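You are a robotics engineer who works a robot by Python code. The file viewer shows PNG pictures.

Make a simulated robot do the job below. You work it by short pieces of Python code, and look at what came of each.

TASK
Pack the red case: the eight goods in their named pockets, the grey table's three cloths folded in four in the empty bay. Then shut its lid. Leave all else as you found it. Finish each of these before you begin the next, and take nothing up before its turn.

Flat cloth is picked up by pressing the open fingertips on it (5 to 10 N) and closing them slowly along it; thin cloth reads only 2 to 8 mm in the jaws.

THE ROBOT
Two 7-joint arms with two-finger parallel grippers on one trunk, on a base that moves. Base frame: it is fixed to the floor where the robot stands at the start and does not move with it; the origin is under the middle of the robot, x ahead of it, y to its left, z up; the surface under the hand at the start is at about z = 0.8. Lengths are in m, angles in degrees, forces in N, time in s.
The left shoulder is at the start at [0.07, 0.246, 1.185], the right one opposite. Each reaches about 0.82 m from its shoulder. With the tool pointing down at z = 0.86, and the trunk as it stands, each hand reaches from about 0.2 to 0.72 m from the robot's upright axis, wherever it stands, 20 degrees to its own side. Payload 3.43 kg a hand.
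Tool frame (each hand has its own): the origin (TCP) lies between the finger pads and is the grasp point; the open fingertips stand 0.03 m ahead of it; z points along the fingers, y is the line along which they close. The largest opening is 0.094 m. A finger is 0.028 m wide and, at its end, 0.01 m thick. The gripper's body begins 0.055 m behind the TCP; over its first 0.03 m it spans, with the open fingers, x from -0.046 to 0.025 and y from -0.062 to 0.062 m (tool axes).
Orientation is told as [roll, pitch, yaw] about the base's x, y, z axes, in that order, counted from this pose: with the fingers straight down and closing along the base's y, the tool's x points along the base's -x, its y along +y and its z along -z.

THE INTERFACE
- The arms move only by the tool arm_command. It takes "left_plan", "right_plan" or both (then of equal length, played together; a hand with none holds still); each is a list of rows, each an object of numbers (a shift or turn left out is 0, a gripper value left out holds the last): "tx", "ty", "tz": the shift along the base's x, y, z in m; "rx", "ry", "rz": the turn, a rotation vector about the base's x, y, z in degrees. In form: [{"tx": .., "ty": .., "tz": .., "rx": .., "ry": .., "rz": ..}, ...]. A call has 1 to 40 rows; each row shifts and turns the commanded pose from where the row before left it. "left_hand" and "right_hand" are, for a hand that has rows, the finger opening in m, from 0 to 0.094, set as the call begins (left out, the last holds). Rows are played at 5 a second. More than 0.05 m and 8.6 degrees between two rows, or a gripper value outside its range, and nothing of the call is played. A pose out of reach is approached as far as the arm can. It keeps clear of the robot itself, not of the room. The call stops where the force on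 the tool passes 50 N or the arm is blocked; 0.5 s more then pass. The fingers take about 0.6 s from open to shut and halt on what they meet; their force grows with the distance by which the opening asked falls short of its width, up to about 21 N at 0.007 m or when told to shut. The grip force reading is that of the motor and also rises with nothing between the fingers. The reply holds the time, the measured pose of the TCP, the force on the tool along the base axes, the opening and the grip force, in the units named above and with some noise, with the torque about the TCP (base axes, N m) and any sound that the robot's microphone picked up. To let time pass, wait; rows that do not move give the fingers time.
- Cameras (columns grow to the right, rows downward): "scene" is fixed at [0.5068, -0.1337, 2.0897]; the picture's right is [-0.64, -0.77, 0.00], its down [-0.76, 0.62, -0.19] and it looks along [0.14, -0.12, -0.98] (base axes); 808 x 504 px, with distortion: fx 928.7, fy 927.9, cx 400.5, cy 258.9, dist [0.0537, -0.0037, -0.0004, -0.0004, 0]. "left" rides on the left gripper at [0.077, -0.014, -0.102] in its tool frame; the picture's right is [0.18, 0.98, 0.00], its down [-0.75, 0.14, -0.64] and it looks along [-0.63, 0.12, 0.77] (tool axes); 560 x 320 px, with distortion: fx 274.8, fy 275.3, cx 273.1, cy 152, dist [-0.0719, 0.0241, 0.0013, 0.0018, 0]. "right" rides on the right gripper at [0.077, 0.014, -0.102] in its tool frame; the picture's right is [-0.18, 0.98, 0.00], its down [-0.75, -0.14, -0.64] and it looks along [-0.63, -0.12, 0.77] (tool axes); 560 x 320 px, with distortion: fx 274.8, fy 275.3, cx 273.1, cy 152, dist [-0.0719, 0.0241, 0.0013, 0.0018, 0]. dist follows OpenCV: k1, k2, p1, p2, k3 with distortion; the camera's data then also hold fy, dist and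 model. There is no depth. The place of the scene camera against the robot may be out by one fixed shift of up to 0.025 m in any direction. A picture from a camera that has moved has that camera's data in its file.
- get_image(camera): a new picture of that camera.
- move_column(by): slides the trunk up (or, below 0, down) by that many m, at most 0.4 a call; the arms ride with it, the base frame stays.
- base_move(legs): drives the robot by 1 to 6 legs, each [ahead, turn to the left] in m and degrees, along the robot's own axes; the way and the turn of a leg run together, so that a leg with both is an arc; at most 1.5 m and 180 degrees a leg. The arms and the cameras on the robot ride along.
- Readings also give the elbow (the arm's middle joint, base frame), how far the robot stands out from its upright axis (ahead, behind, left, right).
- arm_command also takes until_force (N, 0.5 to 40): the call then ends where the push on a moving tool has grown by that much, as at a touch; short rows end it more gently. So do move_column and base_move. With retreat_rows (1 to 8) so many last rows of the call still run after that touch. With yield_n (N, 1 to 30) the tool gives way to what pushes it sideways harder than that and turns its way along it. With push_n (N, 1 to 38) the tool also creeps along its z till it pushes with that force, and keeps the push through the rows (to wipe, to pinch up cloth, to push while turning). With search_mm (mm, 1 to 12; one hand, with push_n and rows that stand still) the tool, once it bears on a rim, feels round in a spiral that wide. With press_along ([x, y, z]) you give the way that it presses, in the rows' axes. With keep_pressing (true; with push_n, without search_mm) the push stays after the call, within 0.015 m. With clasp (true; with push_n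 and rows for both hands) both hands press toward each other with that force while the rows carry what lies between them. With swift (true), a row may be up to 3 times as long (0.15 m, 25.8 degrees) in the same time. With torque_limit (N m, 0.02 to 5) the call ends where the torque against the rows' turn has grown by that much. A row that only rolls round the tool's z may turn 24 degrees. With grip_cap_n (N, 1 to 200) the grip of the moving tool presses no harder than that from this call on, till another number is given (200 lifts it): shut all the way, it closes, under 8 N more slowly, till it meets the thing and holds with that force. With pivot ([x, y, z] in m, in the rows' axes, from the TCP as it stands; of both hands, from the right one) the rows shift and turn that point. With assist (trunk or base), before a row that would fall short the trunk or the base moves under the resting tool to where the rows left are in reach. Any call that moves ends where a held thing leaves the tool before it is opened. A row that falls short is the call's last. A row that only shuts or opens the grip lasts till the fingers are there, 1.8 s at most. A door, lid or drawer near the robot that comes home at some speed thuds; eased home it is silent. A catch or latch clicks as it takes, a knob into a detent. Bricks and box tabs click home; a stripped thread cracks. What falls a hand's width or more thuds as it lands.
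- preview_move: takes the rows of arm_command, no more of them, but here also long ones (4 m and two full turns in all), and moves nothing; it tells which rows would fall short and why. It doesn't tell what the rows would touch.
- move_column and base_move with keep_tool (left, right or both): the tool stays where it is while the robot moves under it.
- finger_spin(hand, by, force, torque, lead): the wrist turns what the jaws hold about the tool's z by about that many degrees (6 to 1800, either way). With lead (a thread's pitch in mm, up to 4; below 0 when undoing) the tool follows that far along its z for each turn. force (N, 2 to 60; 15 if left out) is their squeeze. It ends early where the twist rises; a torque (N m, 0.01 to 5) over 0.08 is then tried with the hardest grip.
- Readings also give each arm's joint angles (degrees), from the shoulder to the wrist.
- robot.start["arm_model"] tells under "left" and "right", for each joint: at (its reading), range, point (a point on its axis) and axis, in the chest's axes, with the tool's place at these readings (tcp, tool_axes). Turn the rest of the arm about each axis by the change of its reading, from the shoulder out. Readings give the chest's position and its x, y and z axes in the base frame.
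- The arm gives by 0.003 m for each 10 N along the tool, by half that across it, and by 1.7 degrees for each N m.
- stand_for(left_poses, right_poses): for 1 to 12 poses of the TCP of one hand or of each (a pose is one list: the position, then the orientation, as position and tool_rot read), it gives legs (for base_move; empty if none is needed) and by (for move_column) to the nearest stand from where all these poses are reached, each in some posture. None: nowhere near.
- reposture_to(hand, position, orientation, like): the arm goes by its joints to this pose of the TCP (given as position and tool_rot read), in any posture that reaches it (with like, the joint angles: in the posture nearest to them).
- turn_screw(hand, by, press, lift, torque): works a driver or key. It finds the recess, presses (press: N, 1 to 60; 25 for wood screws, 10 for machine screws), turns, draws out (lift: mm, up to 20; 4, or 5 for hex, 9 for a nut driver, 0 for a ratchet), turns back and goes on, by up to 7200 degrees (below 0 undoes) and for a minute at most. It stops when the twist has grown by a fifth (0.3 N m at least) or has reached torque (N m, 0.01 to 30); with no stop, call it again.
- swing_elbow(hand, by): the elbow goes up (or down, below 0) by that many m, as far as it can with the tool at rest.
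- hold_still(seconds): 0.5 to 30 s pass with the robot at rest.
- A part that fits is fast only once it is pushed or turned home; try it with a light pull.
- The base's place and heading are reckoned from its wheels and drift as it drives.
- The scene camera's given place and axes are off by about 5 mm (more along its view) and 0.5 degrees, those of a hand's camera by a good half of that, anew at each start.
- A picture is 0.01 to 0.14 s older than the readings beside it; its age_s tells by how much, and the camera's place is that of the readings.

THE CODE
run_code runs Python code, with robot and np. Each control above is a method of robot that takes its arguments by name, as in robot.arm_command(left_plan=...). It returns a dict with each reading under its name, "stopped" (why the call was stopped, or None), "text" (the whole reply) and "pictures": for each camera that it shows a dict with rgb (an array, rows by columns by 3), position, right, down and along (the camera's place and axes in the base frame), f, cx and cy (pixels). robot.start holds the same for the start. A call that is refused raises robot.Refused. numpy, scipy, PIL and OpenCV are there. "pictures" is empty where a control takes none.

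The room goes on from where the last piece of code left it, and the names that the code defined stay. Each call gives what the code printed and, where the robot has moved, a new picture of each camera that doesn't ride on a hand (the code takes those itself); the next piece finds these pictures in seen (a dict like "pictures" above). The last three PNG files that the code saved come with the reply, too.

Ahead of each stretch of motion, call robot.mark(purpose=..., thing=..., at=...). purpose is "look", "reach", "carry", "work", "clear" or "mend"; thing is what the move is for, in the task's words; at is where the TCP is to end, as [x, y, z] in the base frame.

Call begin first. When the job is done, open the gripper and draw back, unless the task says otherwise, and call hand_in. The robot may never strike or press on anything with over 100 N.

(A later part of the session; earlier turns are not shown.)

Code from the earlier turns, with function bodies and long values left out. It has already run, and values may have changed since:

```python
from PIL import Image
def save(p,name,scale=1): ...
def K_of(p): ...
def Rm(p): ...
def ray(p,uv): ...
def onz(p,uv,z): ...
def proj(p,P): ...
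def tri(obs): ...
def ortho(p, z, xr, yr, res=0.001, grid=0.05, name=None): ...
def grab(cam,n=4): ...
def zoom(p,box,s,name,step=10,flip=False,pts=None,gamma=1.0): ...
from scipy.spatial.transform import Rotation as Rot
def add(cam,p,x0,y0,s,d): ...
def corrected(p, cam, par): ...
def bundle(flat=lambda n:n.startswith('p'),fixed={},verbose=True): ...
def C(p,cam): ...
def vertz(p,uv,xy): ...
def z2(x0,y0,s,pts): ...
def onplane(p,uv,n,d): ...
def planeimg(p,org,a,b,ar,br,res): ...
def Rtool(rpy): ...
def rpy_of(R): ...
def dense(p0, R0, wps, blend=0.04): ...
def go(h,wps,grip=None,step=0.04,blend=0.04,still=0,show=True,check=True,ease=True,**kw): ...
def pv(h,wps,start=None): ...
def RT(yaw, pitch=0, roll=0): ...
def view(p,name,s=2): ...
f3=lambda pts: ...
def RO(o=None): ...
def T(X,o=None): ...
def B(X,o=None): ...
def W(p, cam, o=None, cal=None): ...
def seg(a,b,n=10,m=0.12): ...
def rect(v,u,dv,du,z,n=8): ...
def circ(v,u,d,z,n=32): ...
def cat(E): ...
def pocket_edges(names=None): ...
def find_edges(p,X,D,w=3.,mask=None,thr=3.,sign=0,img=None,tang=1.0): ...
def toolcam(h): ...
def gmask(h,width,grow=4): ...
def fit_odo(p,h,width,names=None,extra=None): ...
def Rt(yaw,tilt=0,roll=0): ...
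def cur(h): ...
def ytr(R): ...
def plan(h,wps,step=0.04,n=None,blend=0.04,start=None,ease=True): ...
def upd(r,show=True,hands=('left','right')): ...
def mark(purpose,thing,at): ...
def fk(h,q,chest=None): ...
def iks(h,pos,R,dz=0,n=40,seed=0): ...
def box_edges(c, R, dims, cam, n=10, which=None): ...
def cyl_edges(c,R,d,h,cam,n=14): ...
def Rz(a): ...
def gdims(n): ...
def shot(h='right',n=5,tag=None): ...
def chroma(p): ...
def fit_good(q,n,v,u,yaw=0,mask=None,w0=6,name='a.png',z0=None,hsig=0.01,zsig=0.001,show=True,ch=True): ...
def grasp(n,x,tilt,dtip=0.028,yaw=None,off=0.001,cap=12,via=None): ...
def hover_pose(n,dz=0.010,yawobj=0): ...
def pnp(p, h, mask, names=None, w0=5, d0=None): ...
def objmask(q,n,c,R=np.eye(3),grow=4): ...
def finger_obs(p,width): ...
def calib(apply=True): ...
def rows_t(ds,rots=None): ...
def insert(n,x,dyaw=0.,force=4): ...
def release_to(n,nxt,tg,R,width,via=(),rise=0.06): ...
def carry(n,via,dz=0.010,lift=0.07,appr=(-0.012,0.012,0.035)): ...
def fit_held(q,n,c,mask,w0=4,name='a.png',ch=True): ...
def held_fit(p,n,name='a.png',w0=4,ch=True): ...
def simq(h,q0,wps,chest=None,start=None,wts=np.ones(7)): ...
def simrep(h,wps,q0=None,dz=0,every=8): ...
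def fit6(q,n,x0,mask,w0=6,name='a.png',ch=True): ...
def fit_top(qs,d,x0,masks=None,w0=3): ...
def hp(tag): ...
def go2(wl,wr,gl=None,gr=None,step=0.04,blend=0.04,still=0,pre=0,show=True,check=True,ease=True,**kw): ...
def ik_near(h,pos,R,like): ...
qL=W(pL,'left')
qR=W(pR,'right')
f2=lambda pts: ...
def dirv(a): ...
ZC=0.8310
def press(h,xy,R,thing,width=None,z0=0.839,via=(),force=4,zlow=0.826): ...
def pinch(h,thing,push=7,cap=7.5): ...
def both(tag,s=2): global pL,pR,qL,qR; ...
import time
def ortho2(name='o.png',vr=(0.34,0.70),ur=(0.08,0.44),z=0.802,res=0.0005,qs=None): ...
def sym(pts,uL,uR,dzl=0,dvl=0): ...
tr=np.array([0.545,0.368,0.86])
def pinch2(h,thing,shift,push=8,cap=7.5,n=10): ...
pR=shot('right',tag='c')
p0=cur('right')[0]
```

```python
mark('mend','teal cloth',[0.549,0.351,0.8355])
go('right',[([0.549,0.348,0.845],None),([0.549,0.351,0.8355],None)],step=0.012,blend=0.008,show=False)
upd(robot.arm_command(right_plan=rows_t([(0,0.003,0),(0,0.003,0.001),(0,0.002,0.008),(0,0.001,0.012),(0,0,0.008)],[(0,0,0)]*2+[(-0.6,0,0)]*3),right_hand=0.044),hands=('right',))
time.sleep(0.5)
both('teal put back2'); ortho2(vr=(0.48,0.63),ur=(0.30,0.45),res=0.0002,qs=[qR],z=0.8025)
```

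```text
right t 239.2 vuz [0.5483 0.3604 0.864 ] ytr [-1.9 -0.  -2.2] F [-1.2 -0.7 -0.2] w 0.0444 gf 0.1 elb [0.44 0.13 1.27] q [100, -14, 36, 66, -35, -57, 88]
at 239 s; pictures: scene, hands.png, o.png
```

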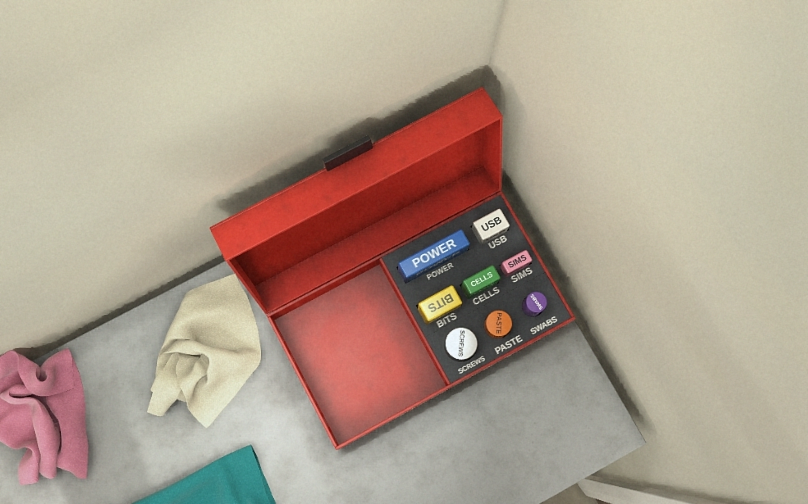

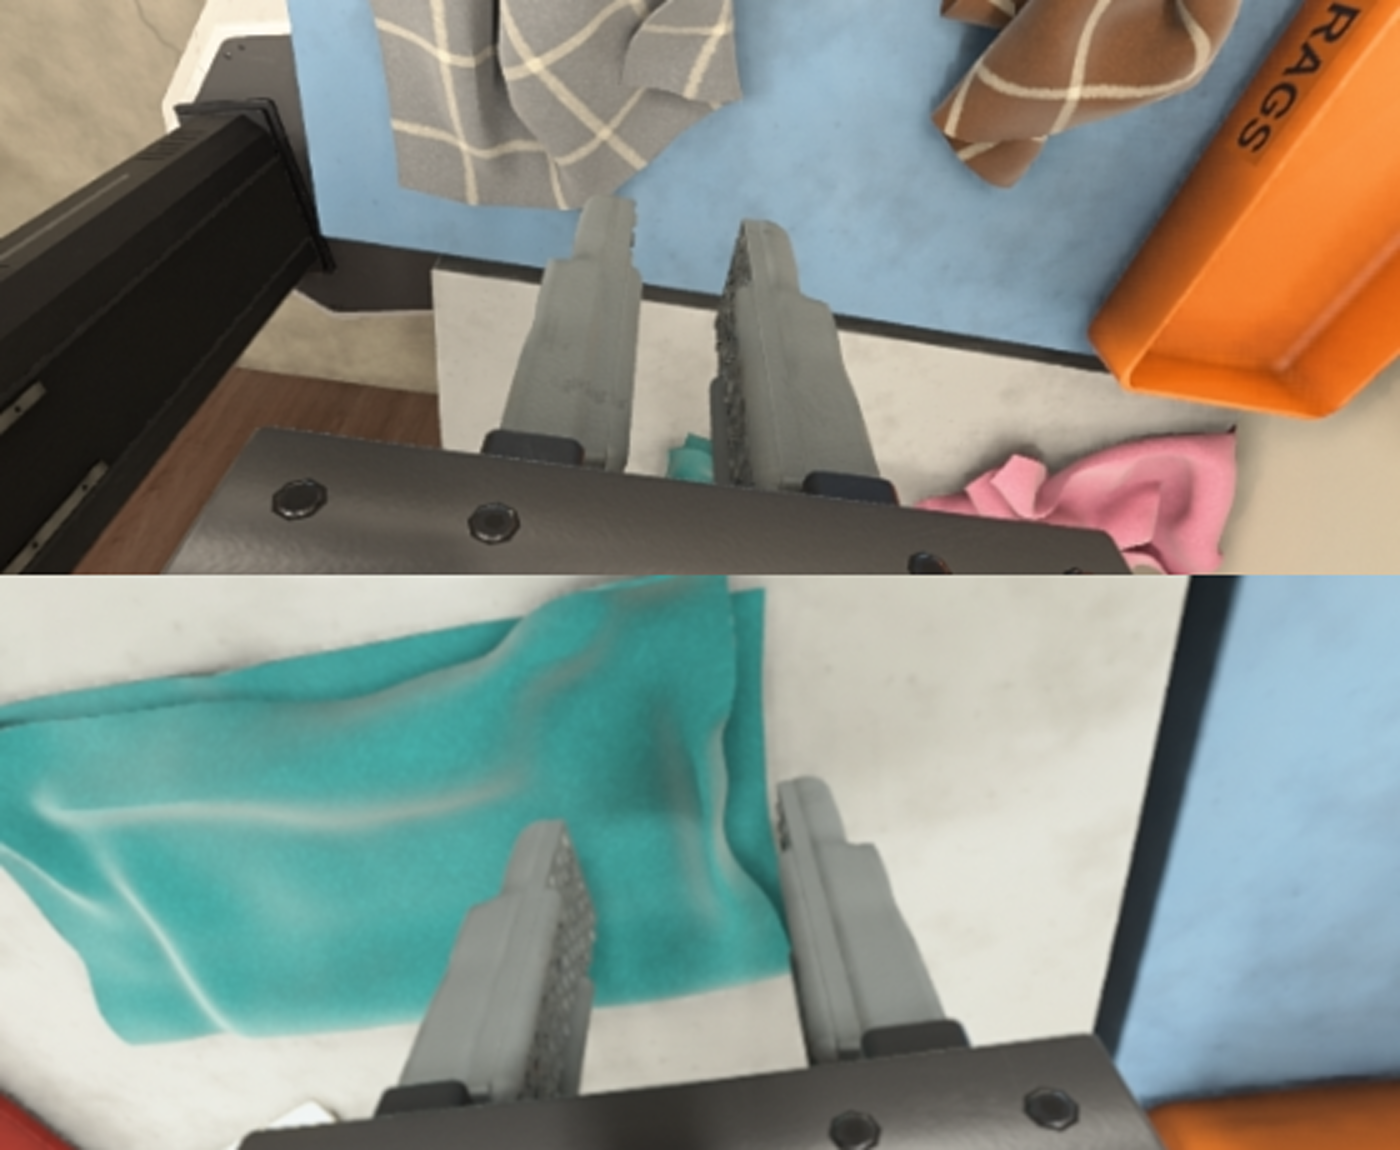

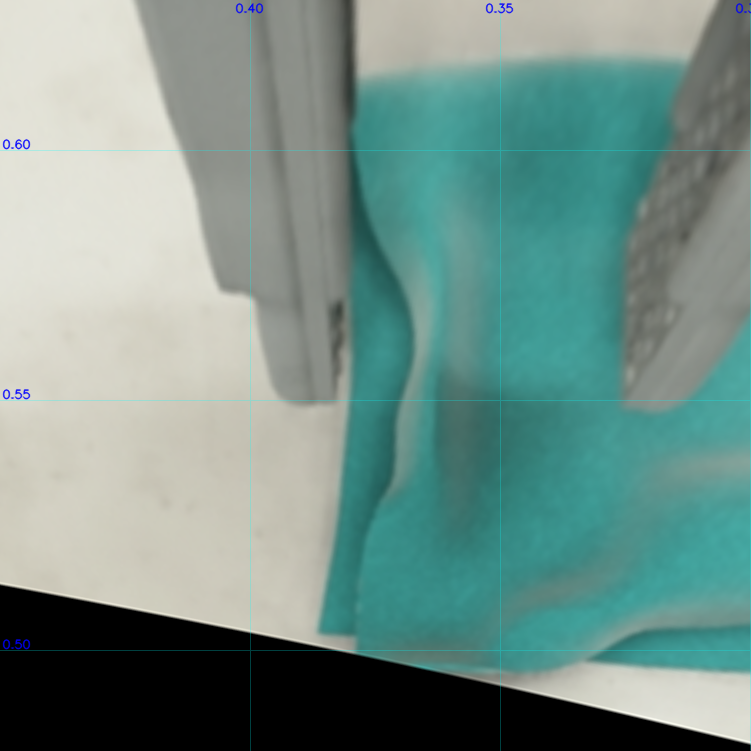

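```python
press('right',(0.549,0.3512),Rt(-3,0,-1.7),'teal cloth',z0=0.840)
pR=shot('right',tag='c'); zoom(pR,(170,30,400,200),3.5,'a.png',gamma=0.7,step=20)
def pinch3(h,thing,shift,rot,push=8,cap=7.5,n=12):
    mark('work',thing,cur(h)[0]+shift)
    upd(robot.arm_command(**{h+'_plan':[dict(tx=0.)]*3},push_n=push),hands=(h,))
    upd(robot.arm_command(**{h+'_plan':rows_t([np.array(shift)/n]*n,[np.array(rot)/n]*n),h+'_hand':0.0},push_n=push,grip_cap_n=cap),hands=(h,))
pinch3('right','teal cloth',(0,-0.013,0),(-2.3,0,0),push=8)
pR=shot('right',tag='c'); zoom(pR,(170,30,400,200),3.5,'b.png',gamma=0.7,step=20);
```

```text
right touch [0.5492 0.3516 0.8322] [-1.4, -0.2, 1.9]
right t 243.8 vuz [0.549  0.3513 0.8318] ytr [-3.2  0.2 -1.4] F [-0.9 -0.8  8.1] w 0.0437 gf 0.0 elb [0.44 0.13 1.25] q [96, -14, 34, 64, -36, -53, 87]
right t 247.0 vuz [0.5494 0.3388 0.8318] ytr [-3.3  0.1 -3.8] F [-1.5  1.4  7.5] w 0.0092 gf 10.4 elb [0.44 0.13 1.25] q [97, -14, 32, 65, -35, -55, 88]
at 247 s; pictures: scene, a.png, b.png
```

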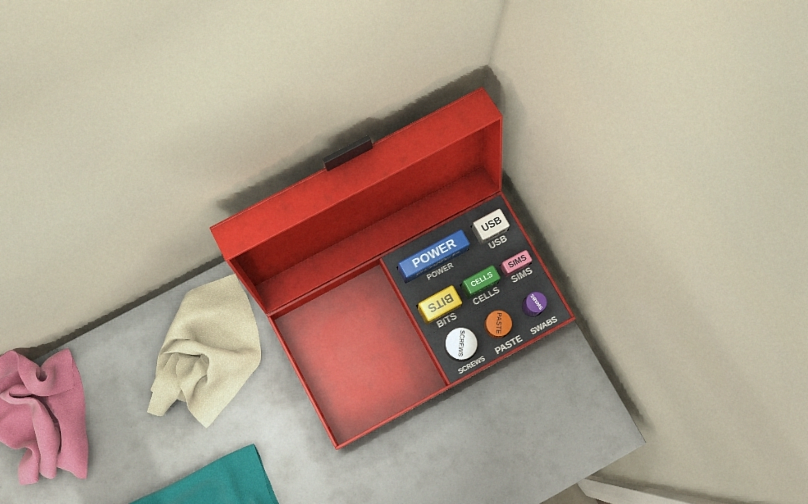

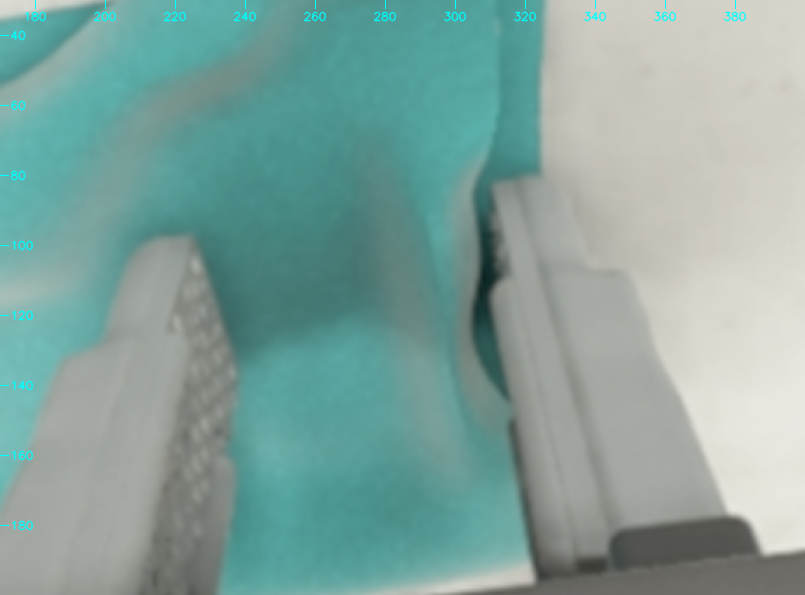

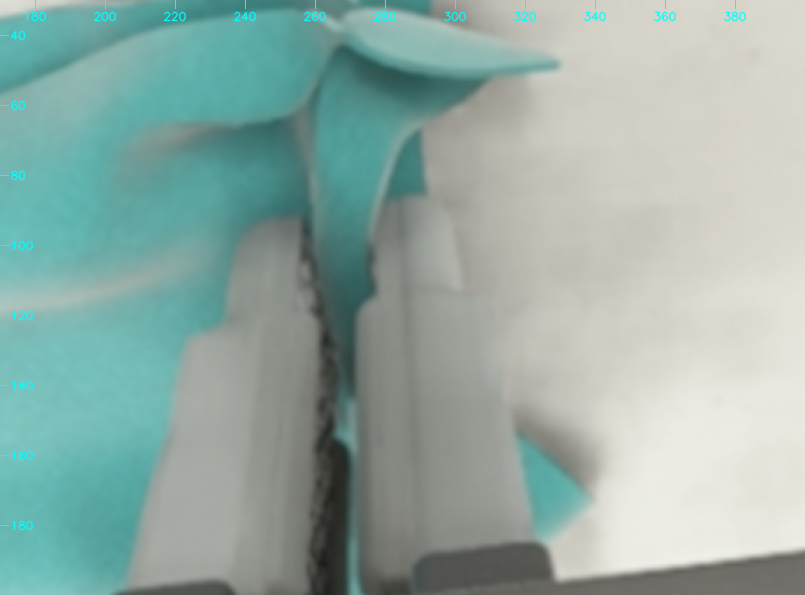

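```python
mark('mend','teal cloth',[0.549,0.36,0.865])
upd(robot.arm_command(right_plan=rows_t([(0,0.003,0.001),(0,0.005,0),(0,0.005,0.001),(0,0.004,0.006),(0,0.003,0.014),(0,0.002,0.014)],[(0,0,0)]*3+[(0.4,0,0)]*3),right_hand=0.027),hands=('right',))
time.sleep(0.5)
both('teal put back3'); ortho2(vr=(0.48,0.63),ur=(0.30,0.45),res=0.0002,qs=[qR],z=0.8025)
```

```text
right t 248.7 vuz [0.5495 0.3594 0.8644] ytr [-3.3  0.2 -2.8] F [-1.1  0.1 -0.5] w 0.0274 gf 0.0 elb [0.44 0.14 1.27] q [101, -15, 35, 66, -32, -57, 88]
at 249 s; pictures: scene, hands.png, o.png
```

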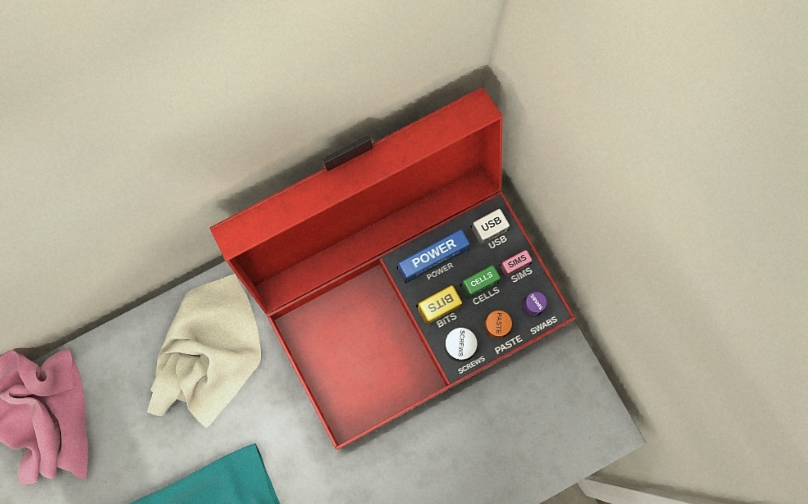

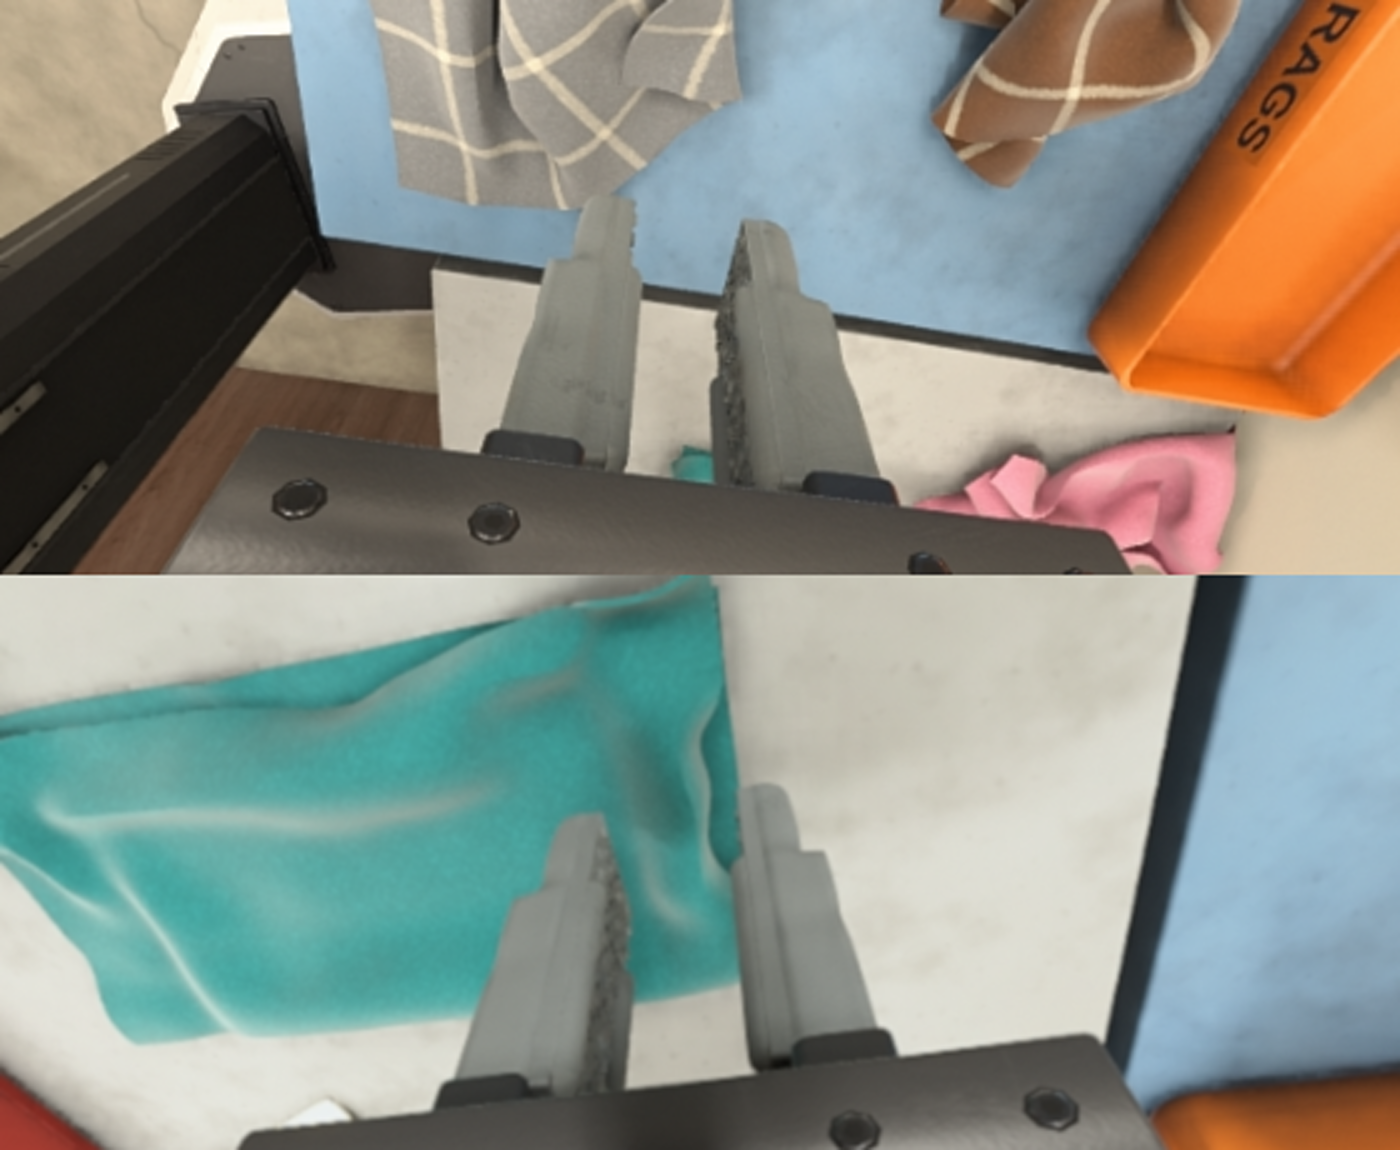

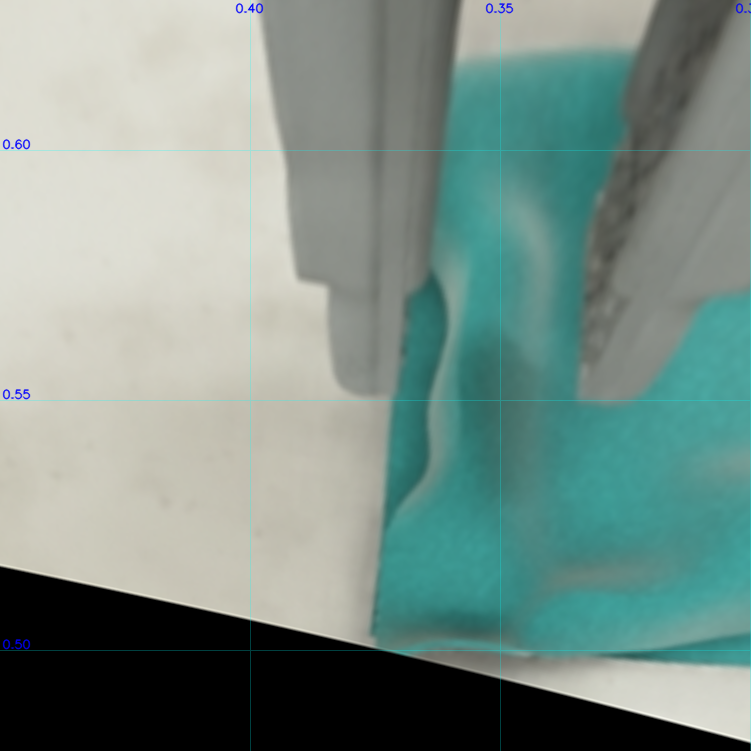

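```python
press('right',(0.548,0.3553),Rt(-4,0,-2.4),'teal cloth',z0=0.840,width=0.023)
pR=shot('right',tag='c'); zoom(pR,(170,30,400,200),3.5,'a.png',gamma=0.7,step=20)
pinch3('right','teal cloth',(0.001,-0.015,0),(-2.0,0,0),push=8,n=10)
pR=shot('right',tag='c'); zoom(pR,(170,30,400,200),3.5,'b.png',gamma=0.7,step=20);
```

```text
right touch [0.548  0.356  0.8321] [-1.3, -0.1, 0.1]
right t 253.2 vuz [0.5477 0.3556 0.8316] ytr [-3.9  0.1 -1.8] F [-1.  -1.5  9.6] w 0.0226 gf 0.1 elb [0.44 0.14 1.25] q [96, -16, 32, 63, -33, -53, 87]
right t 255.8 vuz [0.5485 0.3415 0.8316] ytr [-3.8  0.1 -4. ] F [-1.4  2.   7.3] w 0.003 gf 8.4 elb [0.44 0.14 1.25] q [97, -15, 31, 65, -33, -54, 87]
at 256 s; pictures: scene, a.png, b.png
```

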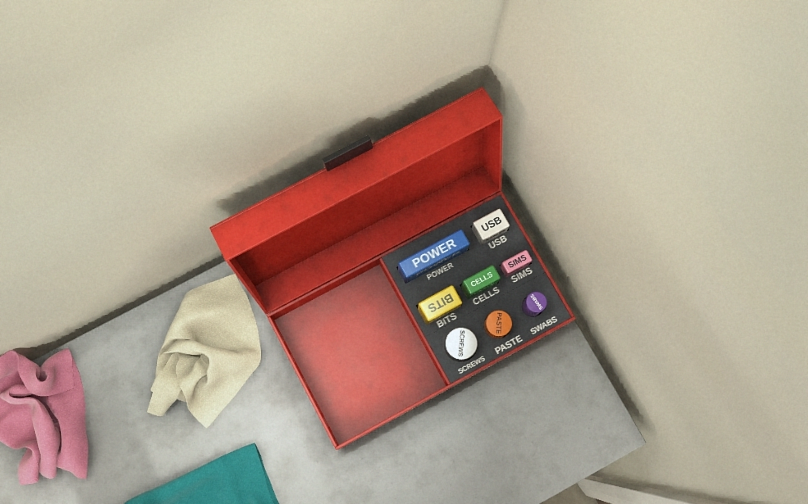

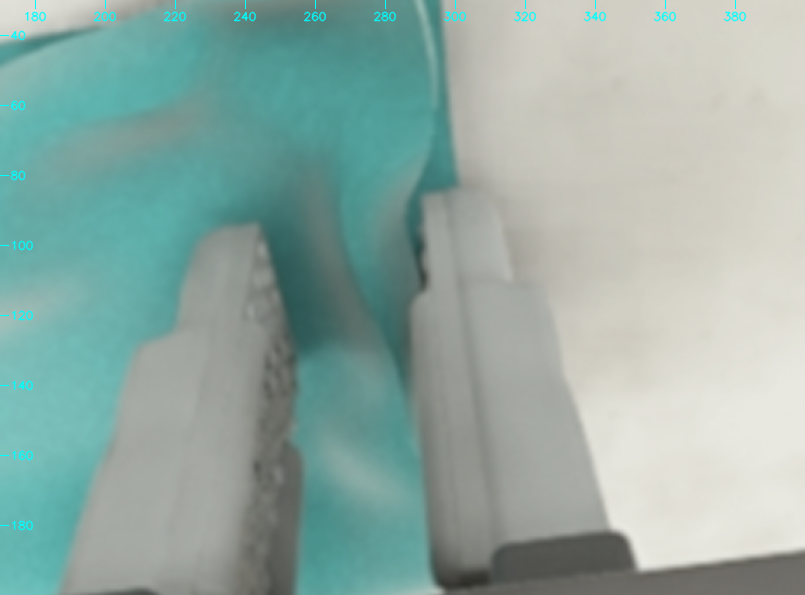

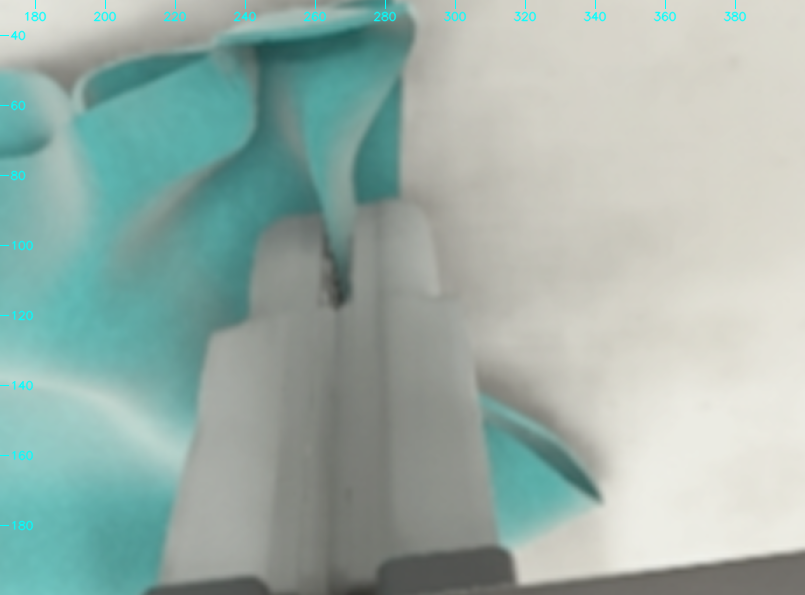

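```python
p0=cur('right')[0]; mark('carry','teal cloth',p0+[0,0.0,0.035])
go('right',[(p0+[0,0.0,0.035],Rt(-4))],step=0.015,grip=0.0,grip_cap_n=200)
both('teal end lifted3')
```

```text
right t 257.3 vuz [0.5487 0.34   0.8633] ytr [-4.1 -0.2 -0.5] F [-0.6  0.3 -0.8] w 0.0026 gf 21.2 elb [0.44 0.12 1.28] q [104, -12, 33, 73, -33, -50, 86]
at 257 s; pictures: scene, hands.png
```

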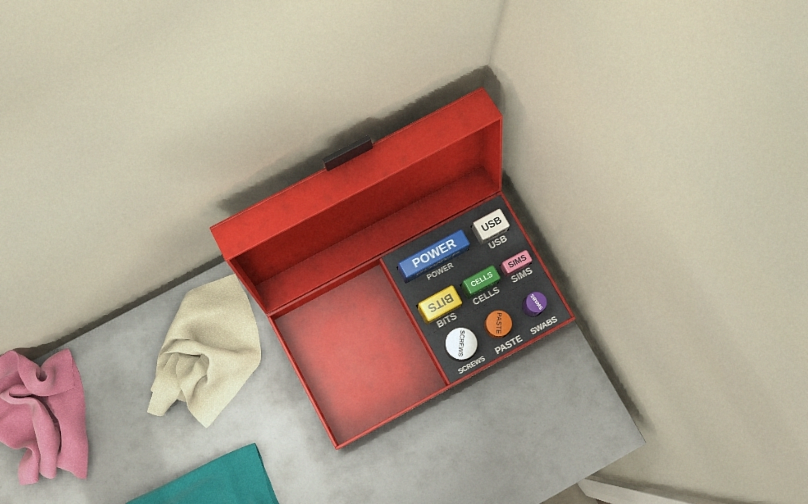

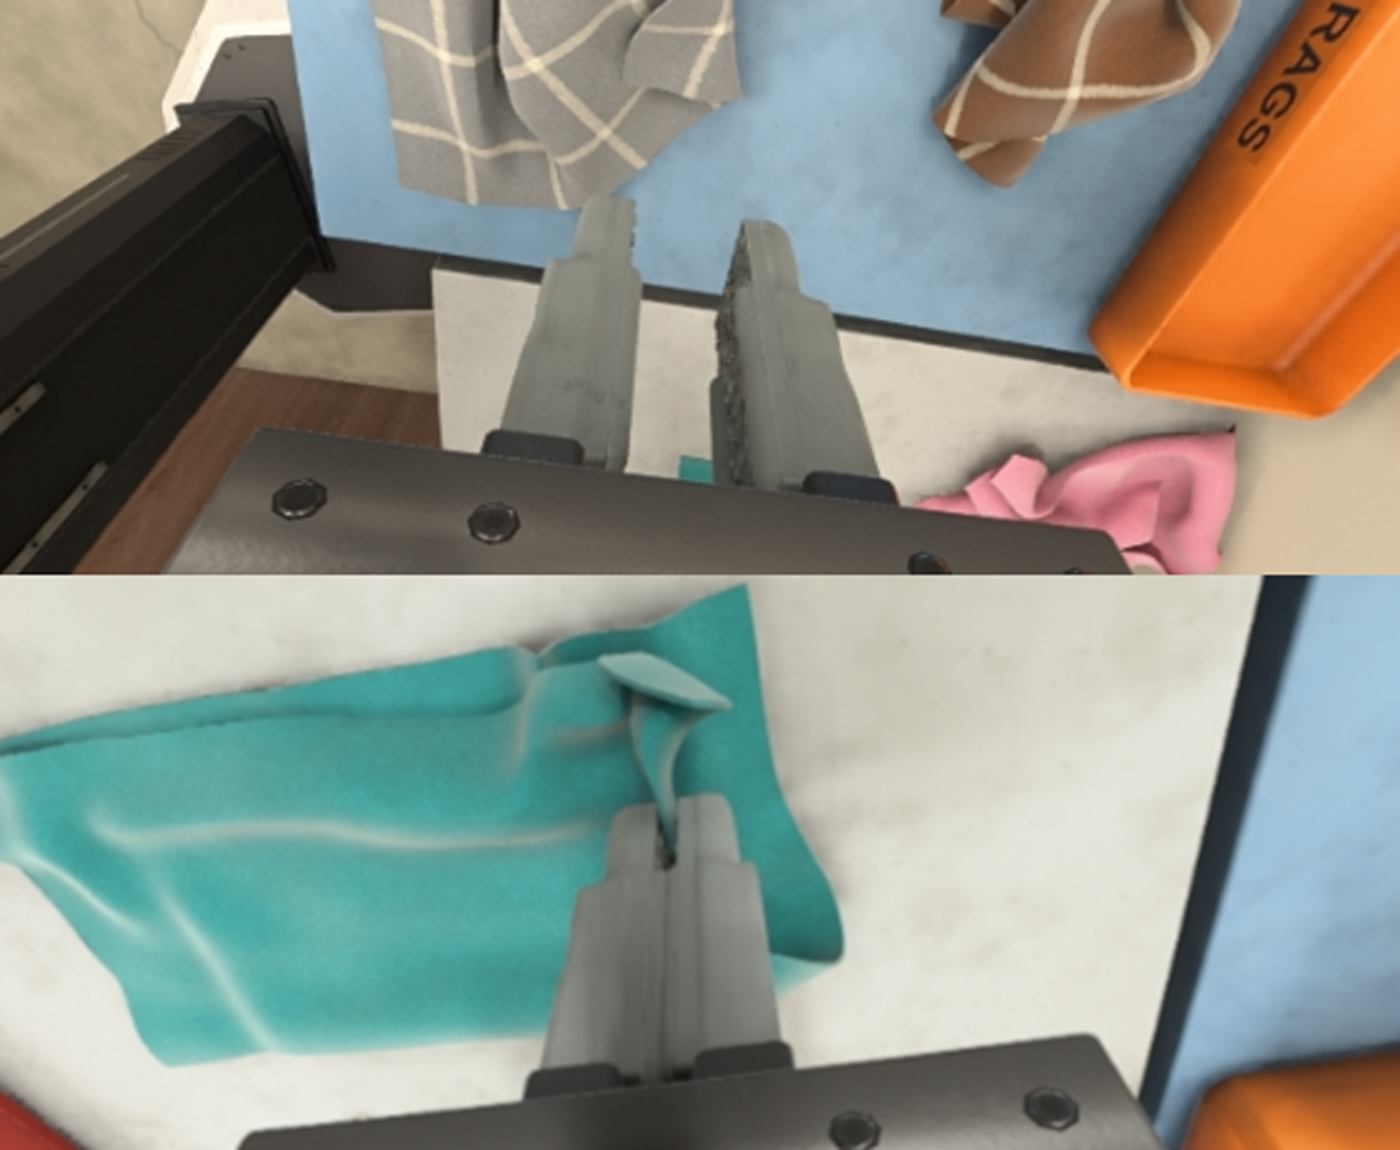

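```python
def Rscoop(tilt,yaw=90):
    # fingers swung toward +v by tilt, closing axis in the v-z plane
    return Rot.from_euler('y',-tilt,degrees=True).as_matrix()@Rt(yaw)
def tcp_for_tip(tip,R): return np.array(tip,float)-R[:,2]*0.03
qR_=ik_near('right',np.array([0.52,0.16,0.835]),Rt(90),[111,10,23,103,-61,-31,0])
qL_=ik_near('left',np.array([0.52,0.36,0.835]),Rt(-90),[98,8,41,87,-61,-50,-24])
print('right far'); qa=simrep('right',[([0.52,0.16,1.0],Rt(90)),([0.53,0.17,1.07],Rt(135)),([0.556,0.15,1.07],Rt(180)),([0.556,0.28,0.92],None),([0.556,0.18,0.84],None)],q0=qR_,every=13)
print('left near'); qb=simrep('left',[([0.51,0.37,1.0],Rt(-90)),([0.385,0.32,1.07],Rt(-45)),([0.347,0.15,1.07],Rt(0)),([0.347,0.28,0.92],None),([0.347,0.18,0.84],None)],q0=qL_,every=13)
Rs=Rscoop(50)
print('scoop'); qc=simrep('right',[([0.55,0.18,0.92],Rt(170)),([0.36,0.2,0.92],Rscoop(20)),(tcp_for_tip([0.33,0.21,0.82],Rs),Rs),(tcp_for_tip([0.345,0.21,0.80],Rs),Rs),([0.48,0.21,1.06],Rt(90)),([0.6,-0.05,1.08],None)],q0=qa,every=7)
```

```text
right far
[111.  10.  23. 104. -63. -30.  -2.] [0.47 0.01 1.32]
[136.  24.  31. 117. -44. -54. -12.] [ 0.41 -0.07  1.42]
[136.  31.  41. 115. -41. -69. -41.] [ 0.41 -0.1   1.41]
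[130.  38.  47. 113. -43. -78. -73.] [ 0.41 -0.12  1.39]
[115.  26.  51. 102. -52. -70. -85.] [ 0.46 -0.06  1.34]
[ 99.  22.  45.  95. -68. -56. -87.] [ 0.47 -0.04  1.27]
[ 98.  24.  44.  95. -70. -55. -88.] [ 0.47 -0.05  1.26]
min elbow u [ 0.416 -0.131  1.374]
left near
[ 98.   6.  41.  85. -60. -51. -20.] [0.37 0.54 1.26]
[123.  16.  47. 105. -44. -63. -11.] [0.32 0.58 1.38]
[144.  11.  48. 124. -33. -55.  27.] [0.26 0.55 1.46]
[152. -10.  58. 116. -13. -51.  62.] [0.24 0.43 1.48]
[150. -22.  52. 119. -15. -33.  72.] [0.25 0.38 1.46]
[109. -21.  45. 105. -69. -43. 113.] [0.36 0.41 1.31]
[104. -21.  46. 102. -71. -47. 114.] [0.36 0.41 1.29]
min elbow u [0.247 0.376 1.465]
scoop
[ 98.  24.  44.  95. -70. -55. -88.] [ 0.47 -0.05  1.26]
[114.  27.  40. 112. -70. -54. -60.] [ 0.46 -0.07  1.33]
[119.  22.  36. 125. -89. -47. -13.] [ 0.45 -0.05  1.36]
[ 118.   16.   39.  135. -103.  -57.   38.] [ 0.45 -0.02  1.36]
[ 113.    4.   44.  139. -102.  -73.   83.] [0.46 0.05 1.34]
[  89.  -21.   35.  126.  -95. -117.  125.] [0.42 0.16 1.22]
[  98.    3.   44.  134. -105. -100.   97.] [0.47 0.06 1.27]
[115.  33.  59. 131. -73. -79.  39.] [ 0.45 -0.09  1.34]
[119.  50.  61. 122. -50. -90.  14.] [ 0.41 -0.17  1.33]
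[ 122.   69.   58.  115.  -50. -101.   -4.] [ 0.35 -0.24  1.3 ]
[ 122.   74.   58.  109.  -49. -105.  -13.] [ 0.34 -0.25  1.29]
min elbow u [ 0.336 -0.254  1.286]
at 257 s; pictures: none, as the robot has not moved
```

```python
print(cur('left'),cur('right'))
both('c now')
```

```text
(array([0.4595, 0.6002, 1.0001]), array([[ 0.0018,  1.    , -0.0017],
       [ 1.    , -0.0018,  0.    ],
       [ 0.    , -0.0017, -1.    ]])) (array([0.5487, 0.34  , 0.8633]), array([[-0.9974,  0.0715, -0.0041],
       [ 0.0716,  0.9974, -0.0085],
       [ 0.0035, -0.0087, -1.    ]]))
at 257 s; pictures: hands.png
```

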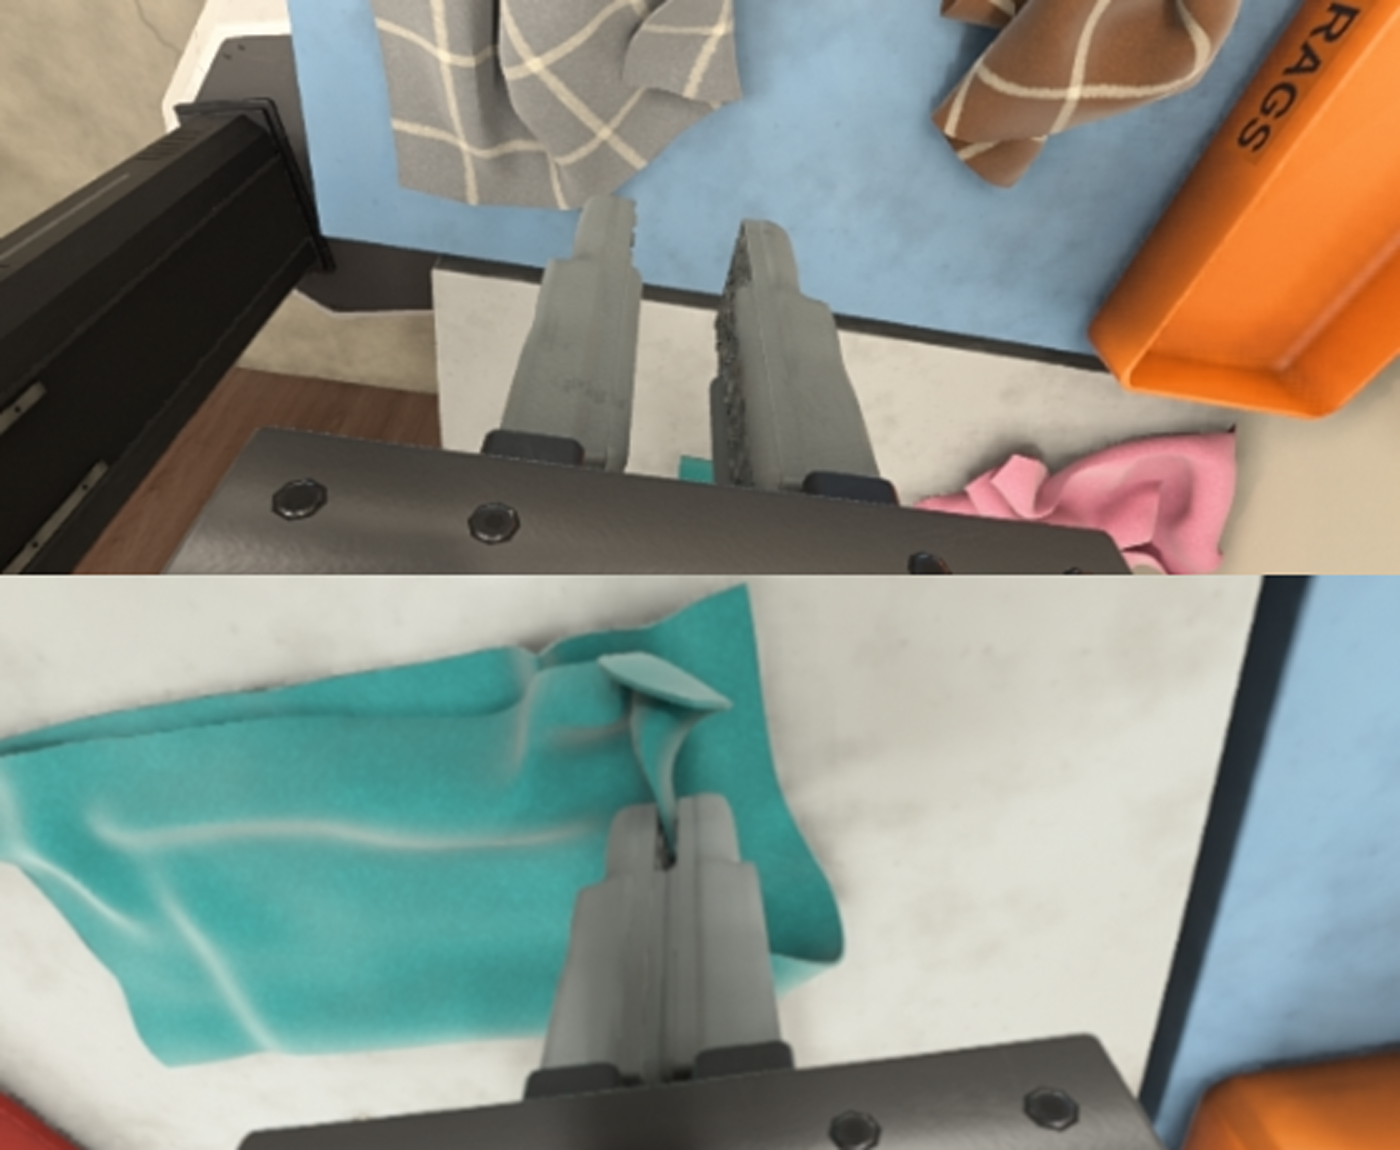

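```python
mark('mend','teal cloth',[0.549,0.345,0.836])
go('right',[([0.549,0.346,0.845],None),([0.549,0.346,0.836],None)],step=0.015,blend=0.005)
go('right',[([0.549,0.349,0.836],None),([0.549,0.356,0.842],None)],grip=0.03,step=0.003,blend=0.002,ease=False)
mark('reach','teal cloth',[0.515,0.16,0.90])
wl=[([0.47,0.58,0.99],Rt(-90)),([0.49,0.50,0.96],Rt(-90)),([0.515,0.36,0.90],Rt(-90))]
wr=[([0.549,0.345,0.89],Rt(5)),([0.53,0.24,0.91],Rt(50)),([0.515,0.16,0.90],Rt(90))]
go2(wl,wr,gl=0.03,gr=0.03,step=0.03)
both('teal corners'); ortho2('o.png',vr=(0.44,0.66),ur=(0.10,0.42))
```

```text
right t 258.5 vuz [0.5494 0.3463 0.836 ] ytr [-4.2 -0.2 -0.5] F [-1.1  0.2 -0.7] w 0.0026 gf 20.7 elb [0.44 0.13 1.26] q [98, -14, 31, 67, -33, -50, 85]
right t 259.8 vuz [0.5491 0.3558 0.8414] ytr [-4.2 -0.2 -0.5] F [-0.7  0.1 -0.7] w 0.0296 gf 0.1 elb [0.44 0.14 1.26] q [98, -15, 32, 66, -32, -51, 86]
left t 264.5 vuz [0.5152 0.3597 0.9001] ytr [-90.1  -0.1  -0.1] F [-0.2  0.3 -0.5] w 0.0296 gf 0.1 elb [0.36 0.55 1.31] q [108, 9, 43, 94, -54, -54, -19]
right t 264.5 vuz [0.5145 0.1597 0.9004] ytr [90.3  0.1  0. ] F [-0.7  0.2 -1.1] w 0.0296 gf 0.1 elb [ 0.46 -0.07  1.33] q [114, 27, 36, 112, -69, -50, 6]
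at 264 s; pictures: scene, hands.png, o.png
```

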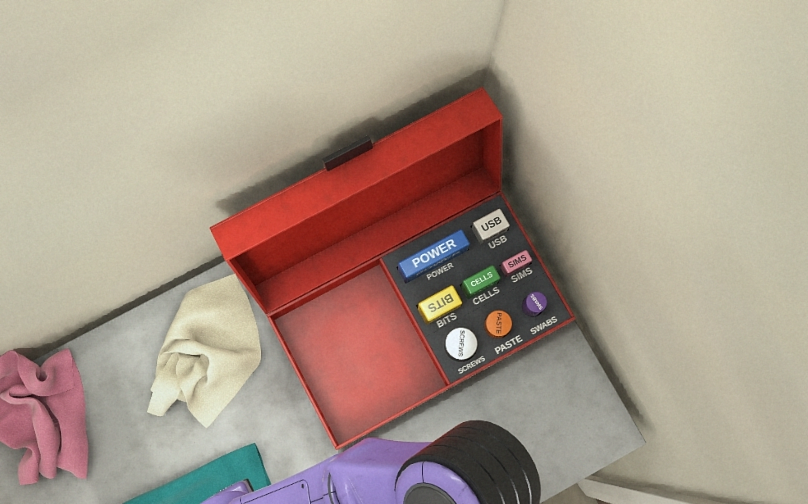

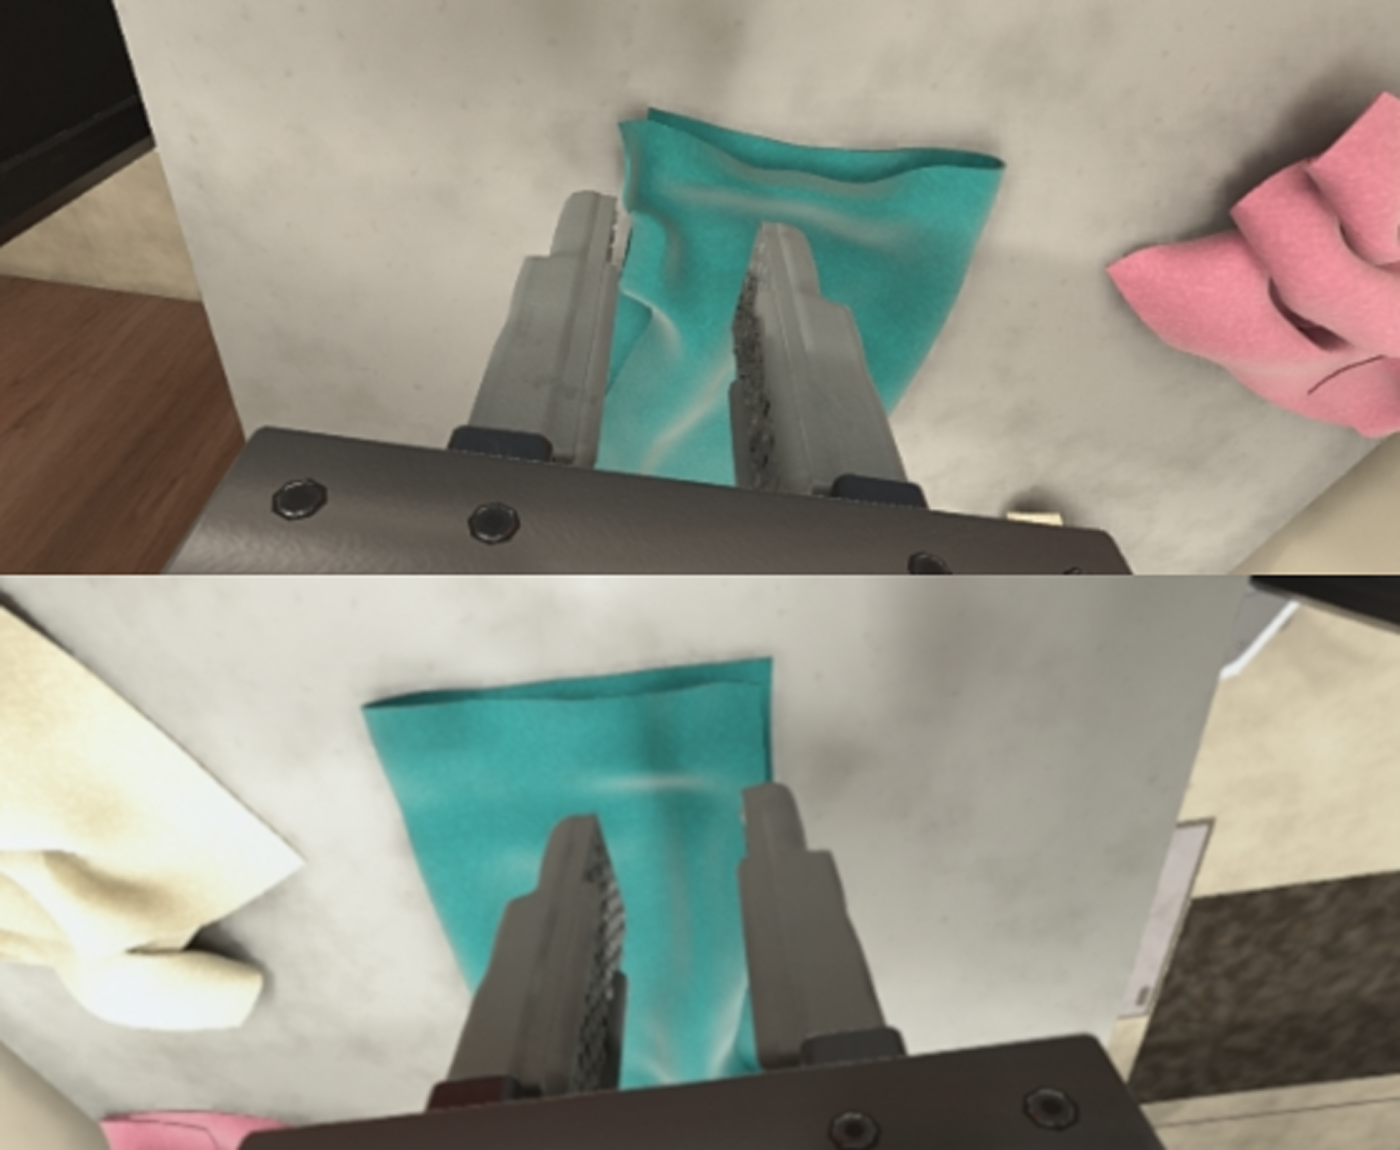

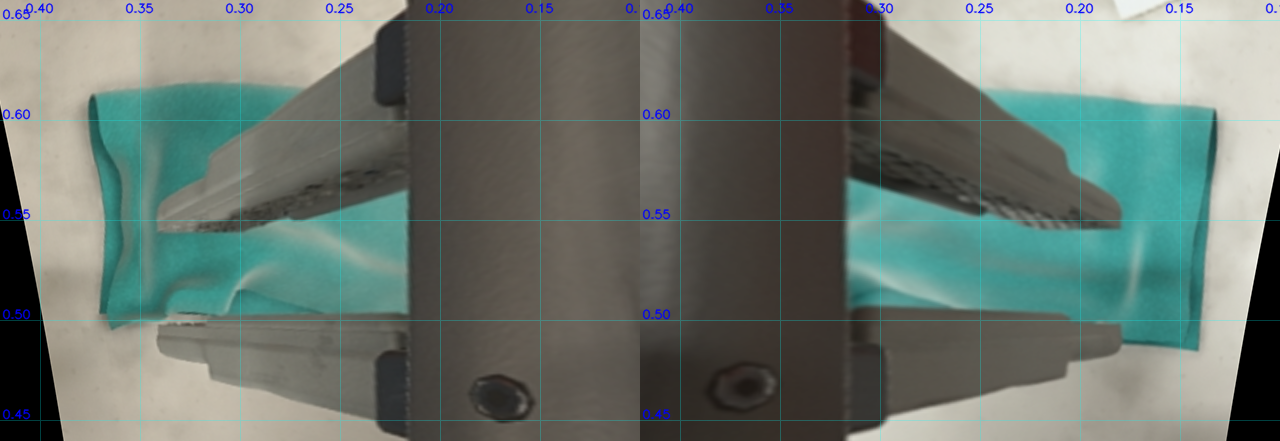

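```python
a=ortho(qL,0.803,(0.47,0.56),(0.29,0.39),0.00015,grid=0.01); b=ortho(qR,0.803,(0.47,0.56),(0.12,0.22),0.00015,grid=0.01)
Image.fromarray(np.hstack([a,b])).save('o.png')
```

```text
at 264 s; pictures: o.png
```

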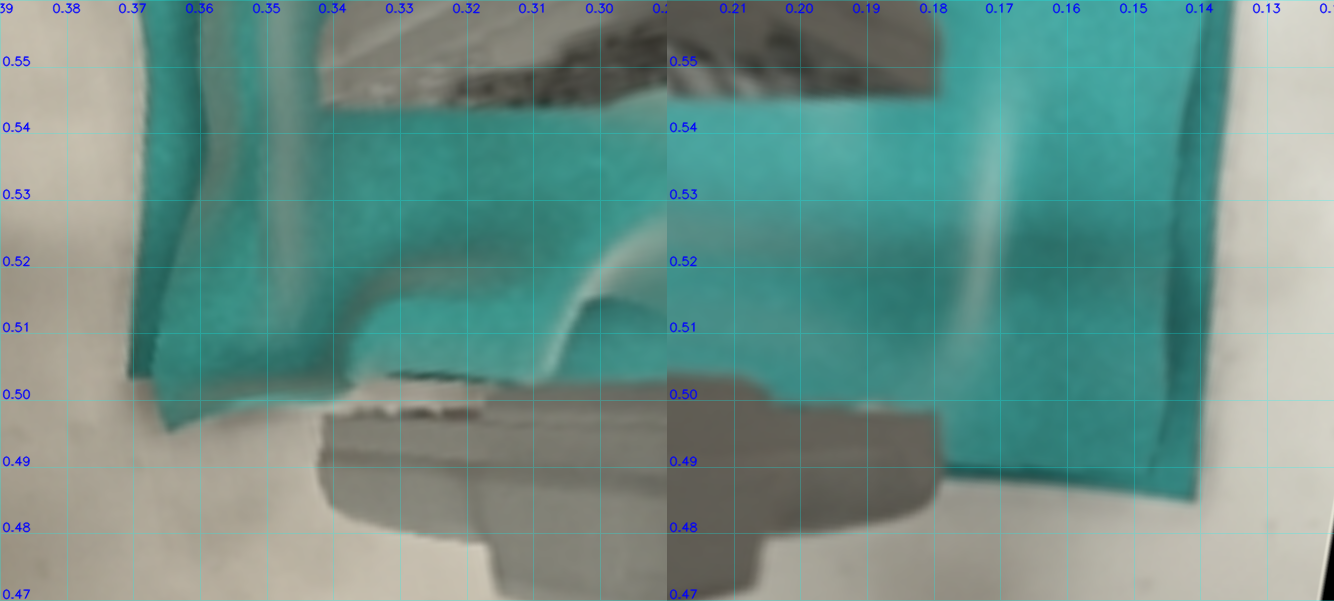

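```python
def pinch_both(pl,Rl,pr,Rr,thing,w=0.03,z=0.8345,vial=(),viar=(),push=7,cap=7.5):
    mark('reach',thing,[pr[0],pr[1],ZC])
    wl=list(vial)+[([pl[0],pl[1],z+0.014],Rl),([pl[0],pl[1],z],Rl)]
    wr=list(viar)+[([pr[0],pr[1],z+0.014],Rr),([pr[0],pr[1],z],Rr)]
    go2(wl,wr,gl=w,gr=w,step=0.022,blend=0.012)
    mark('work',thing,cur('right')[0])
    z_=[dict(tx=0.)]
    upd(robot.arm_command(left_plan=z_*4,right_plan=z_*4,push_n=push))
def close_both(push=7,cap=7.5):
    z_=[dict(tx=0.)]
    upd(robot.arm_command(left_plan=z_*6,right_plan=z_*6,left_hand=0.0,right_hand=0.0,push_n=push,grip_cap_n=cap))
pinch_both((0.518,0.349),Rt(-90),(0.509,0.162),Rt(90),'teal cloth')
both('pressed')
```

```text
left t 266.2 vuz [0.518  0.349  0.8343] ytr [-90.1  -0.   -0.1] F [0.1 0.6 0.5] w 0.0296 gf 0.1 elb [0.37 0.53 1.27] q [99, 3, 40, 85, -58, -49, -20]
right t 266.2 vuz [0.5091 0.162  0.8342] ytr [89.9  0.1  0.1] F [-0.2  0.7  0. ] w 0.0296 gf 0.0 elb [ 0.47 -0.04  1.29] q [104, 22, 34, 106, -77, -44, 9]
left t 267.2 vuz [0.5178 0.3488 0.8311] ytr [-90.   -0.1   0.2] F [0.1 0.8 8.7] w 0.0296 gf 0.1 elb [0.37 0.53 1.26] q [98, 2, 39, 84, -58, -49, -20]
right t 267.2 vuz [0.5089 0.1622 0.8319] ytr [89.9 -0.  -0.2] F [-0.6 -0.5  8.9] w 0.0296 gf 0.0 elb [ 0.47 -0.04  1.29] q [104, 22, 34, 105, -77, -44, 9]
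at 267 s; pictures: scene, hands.png
```

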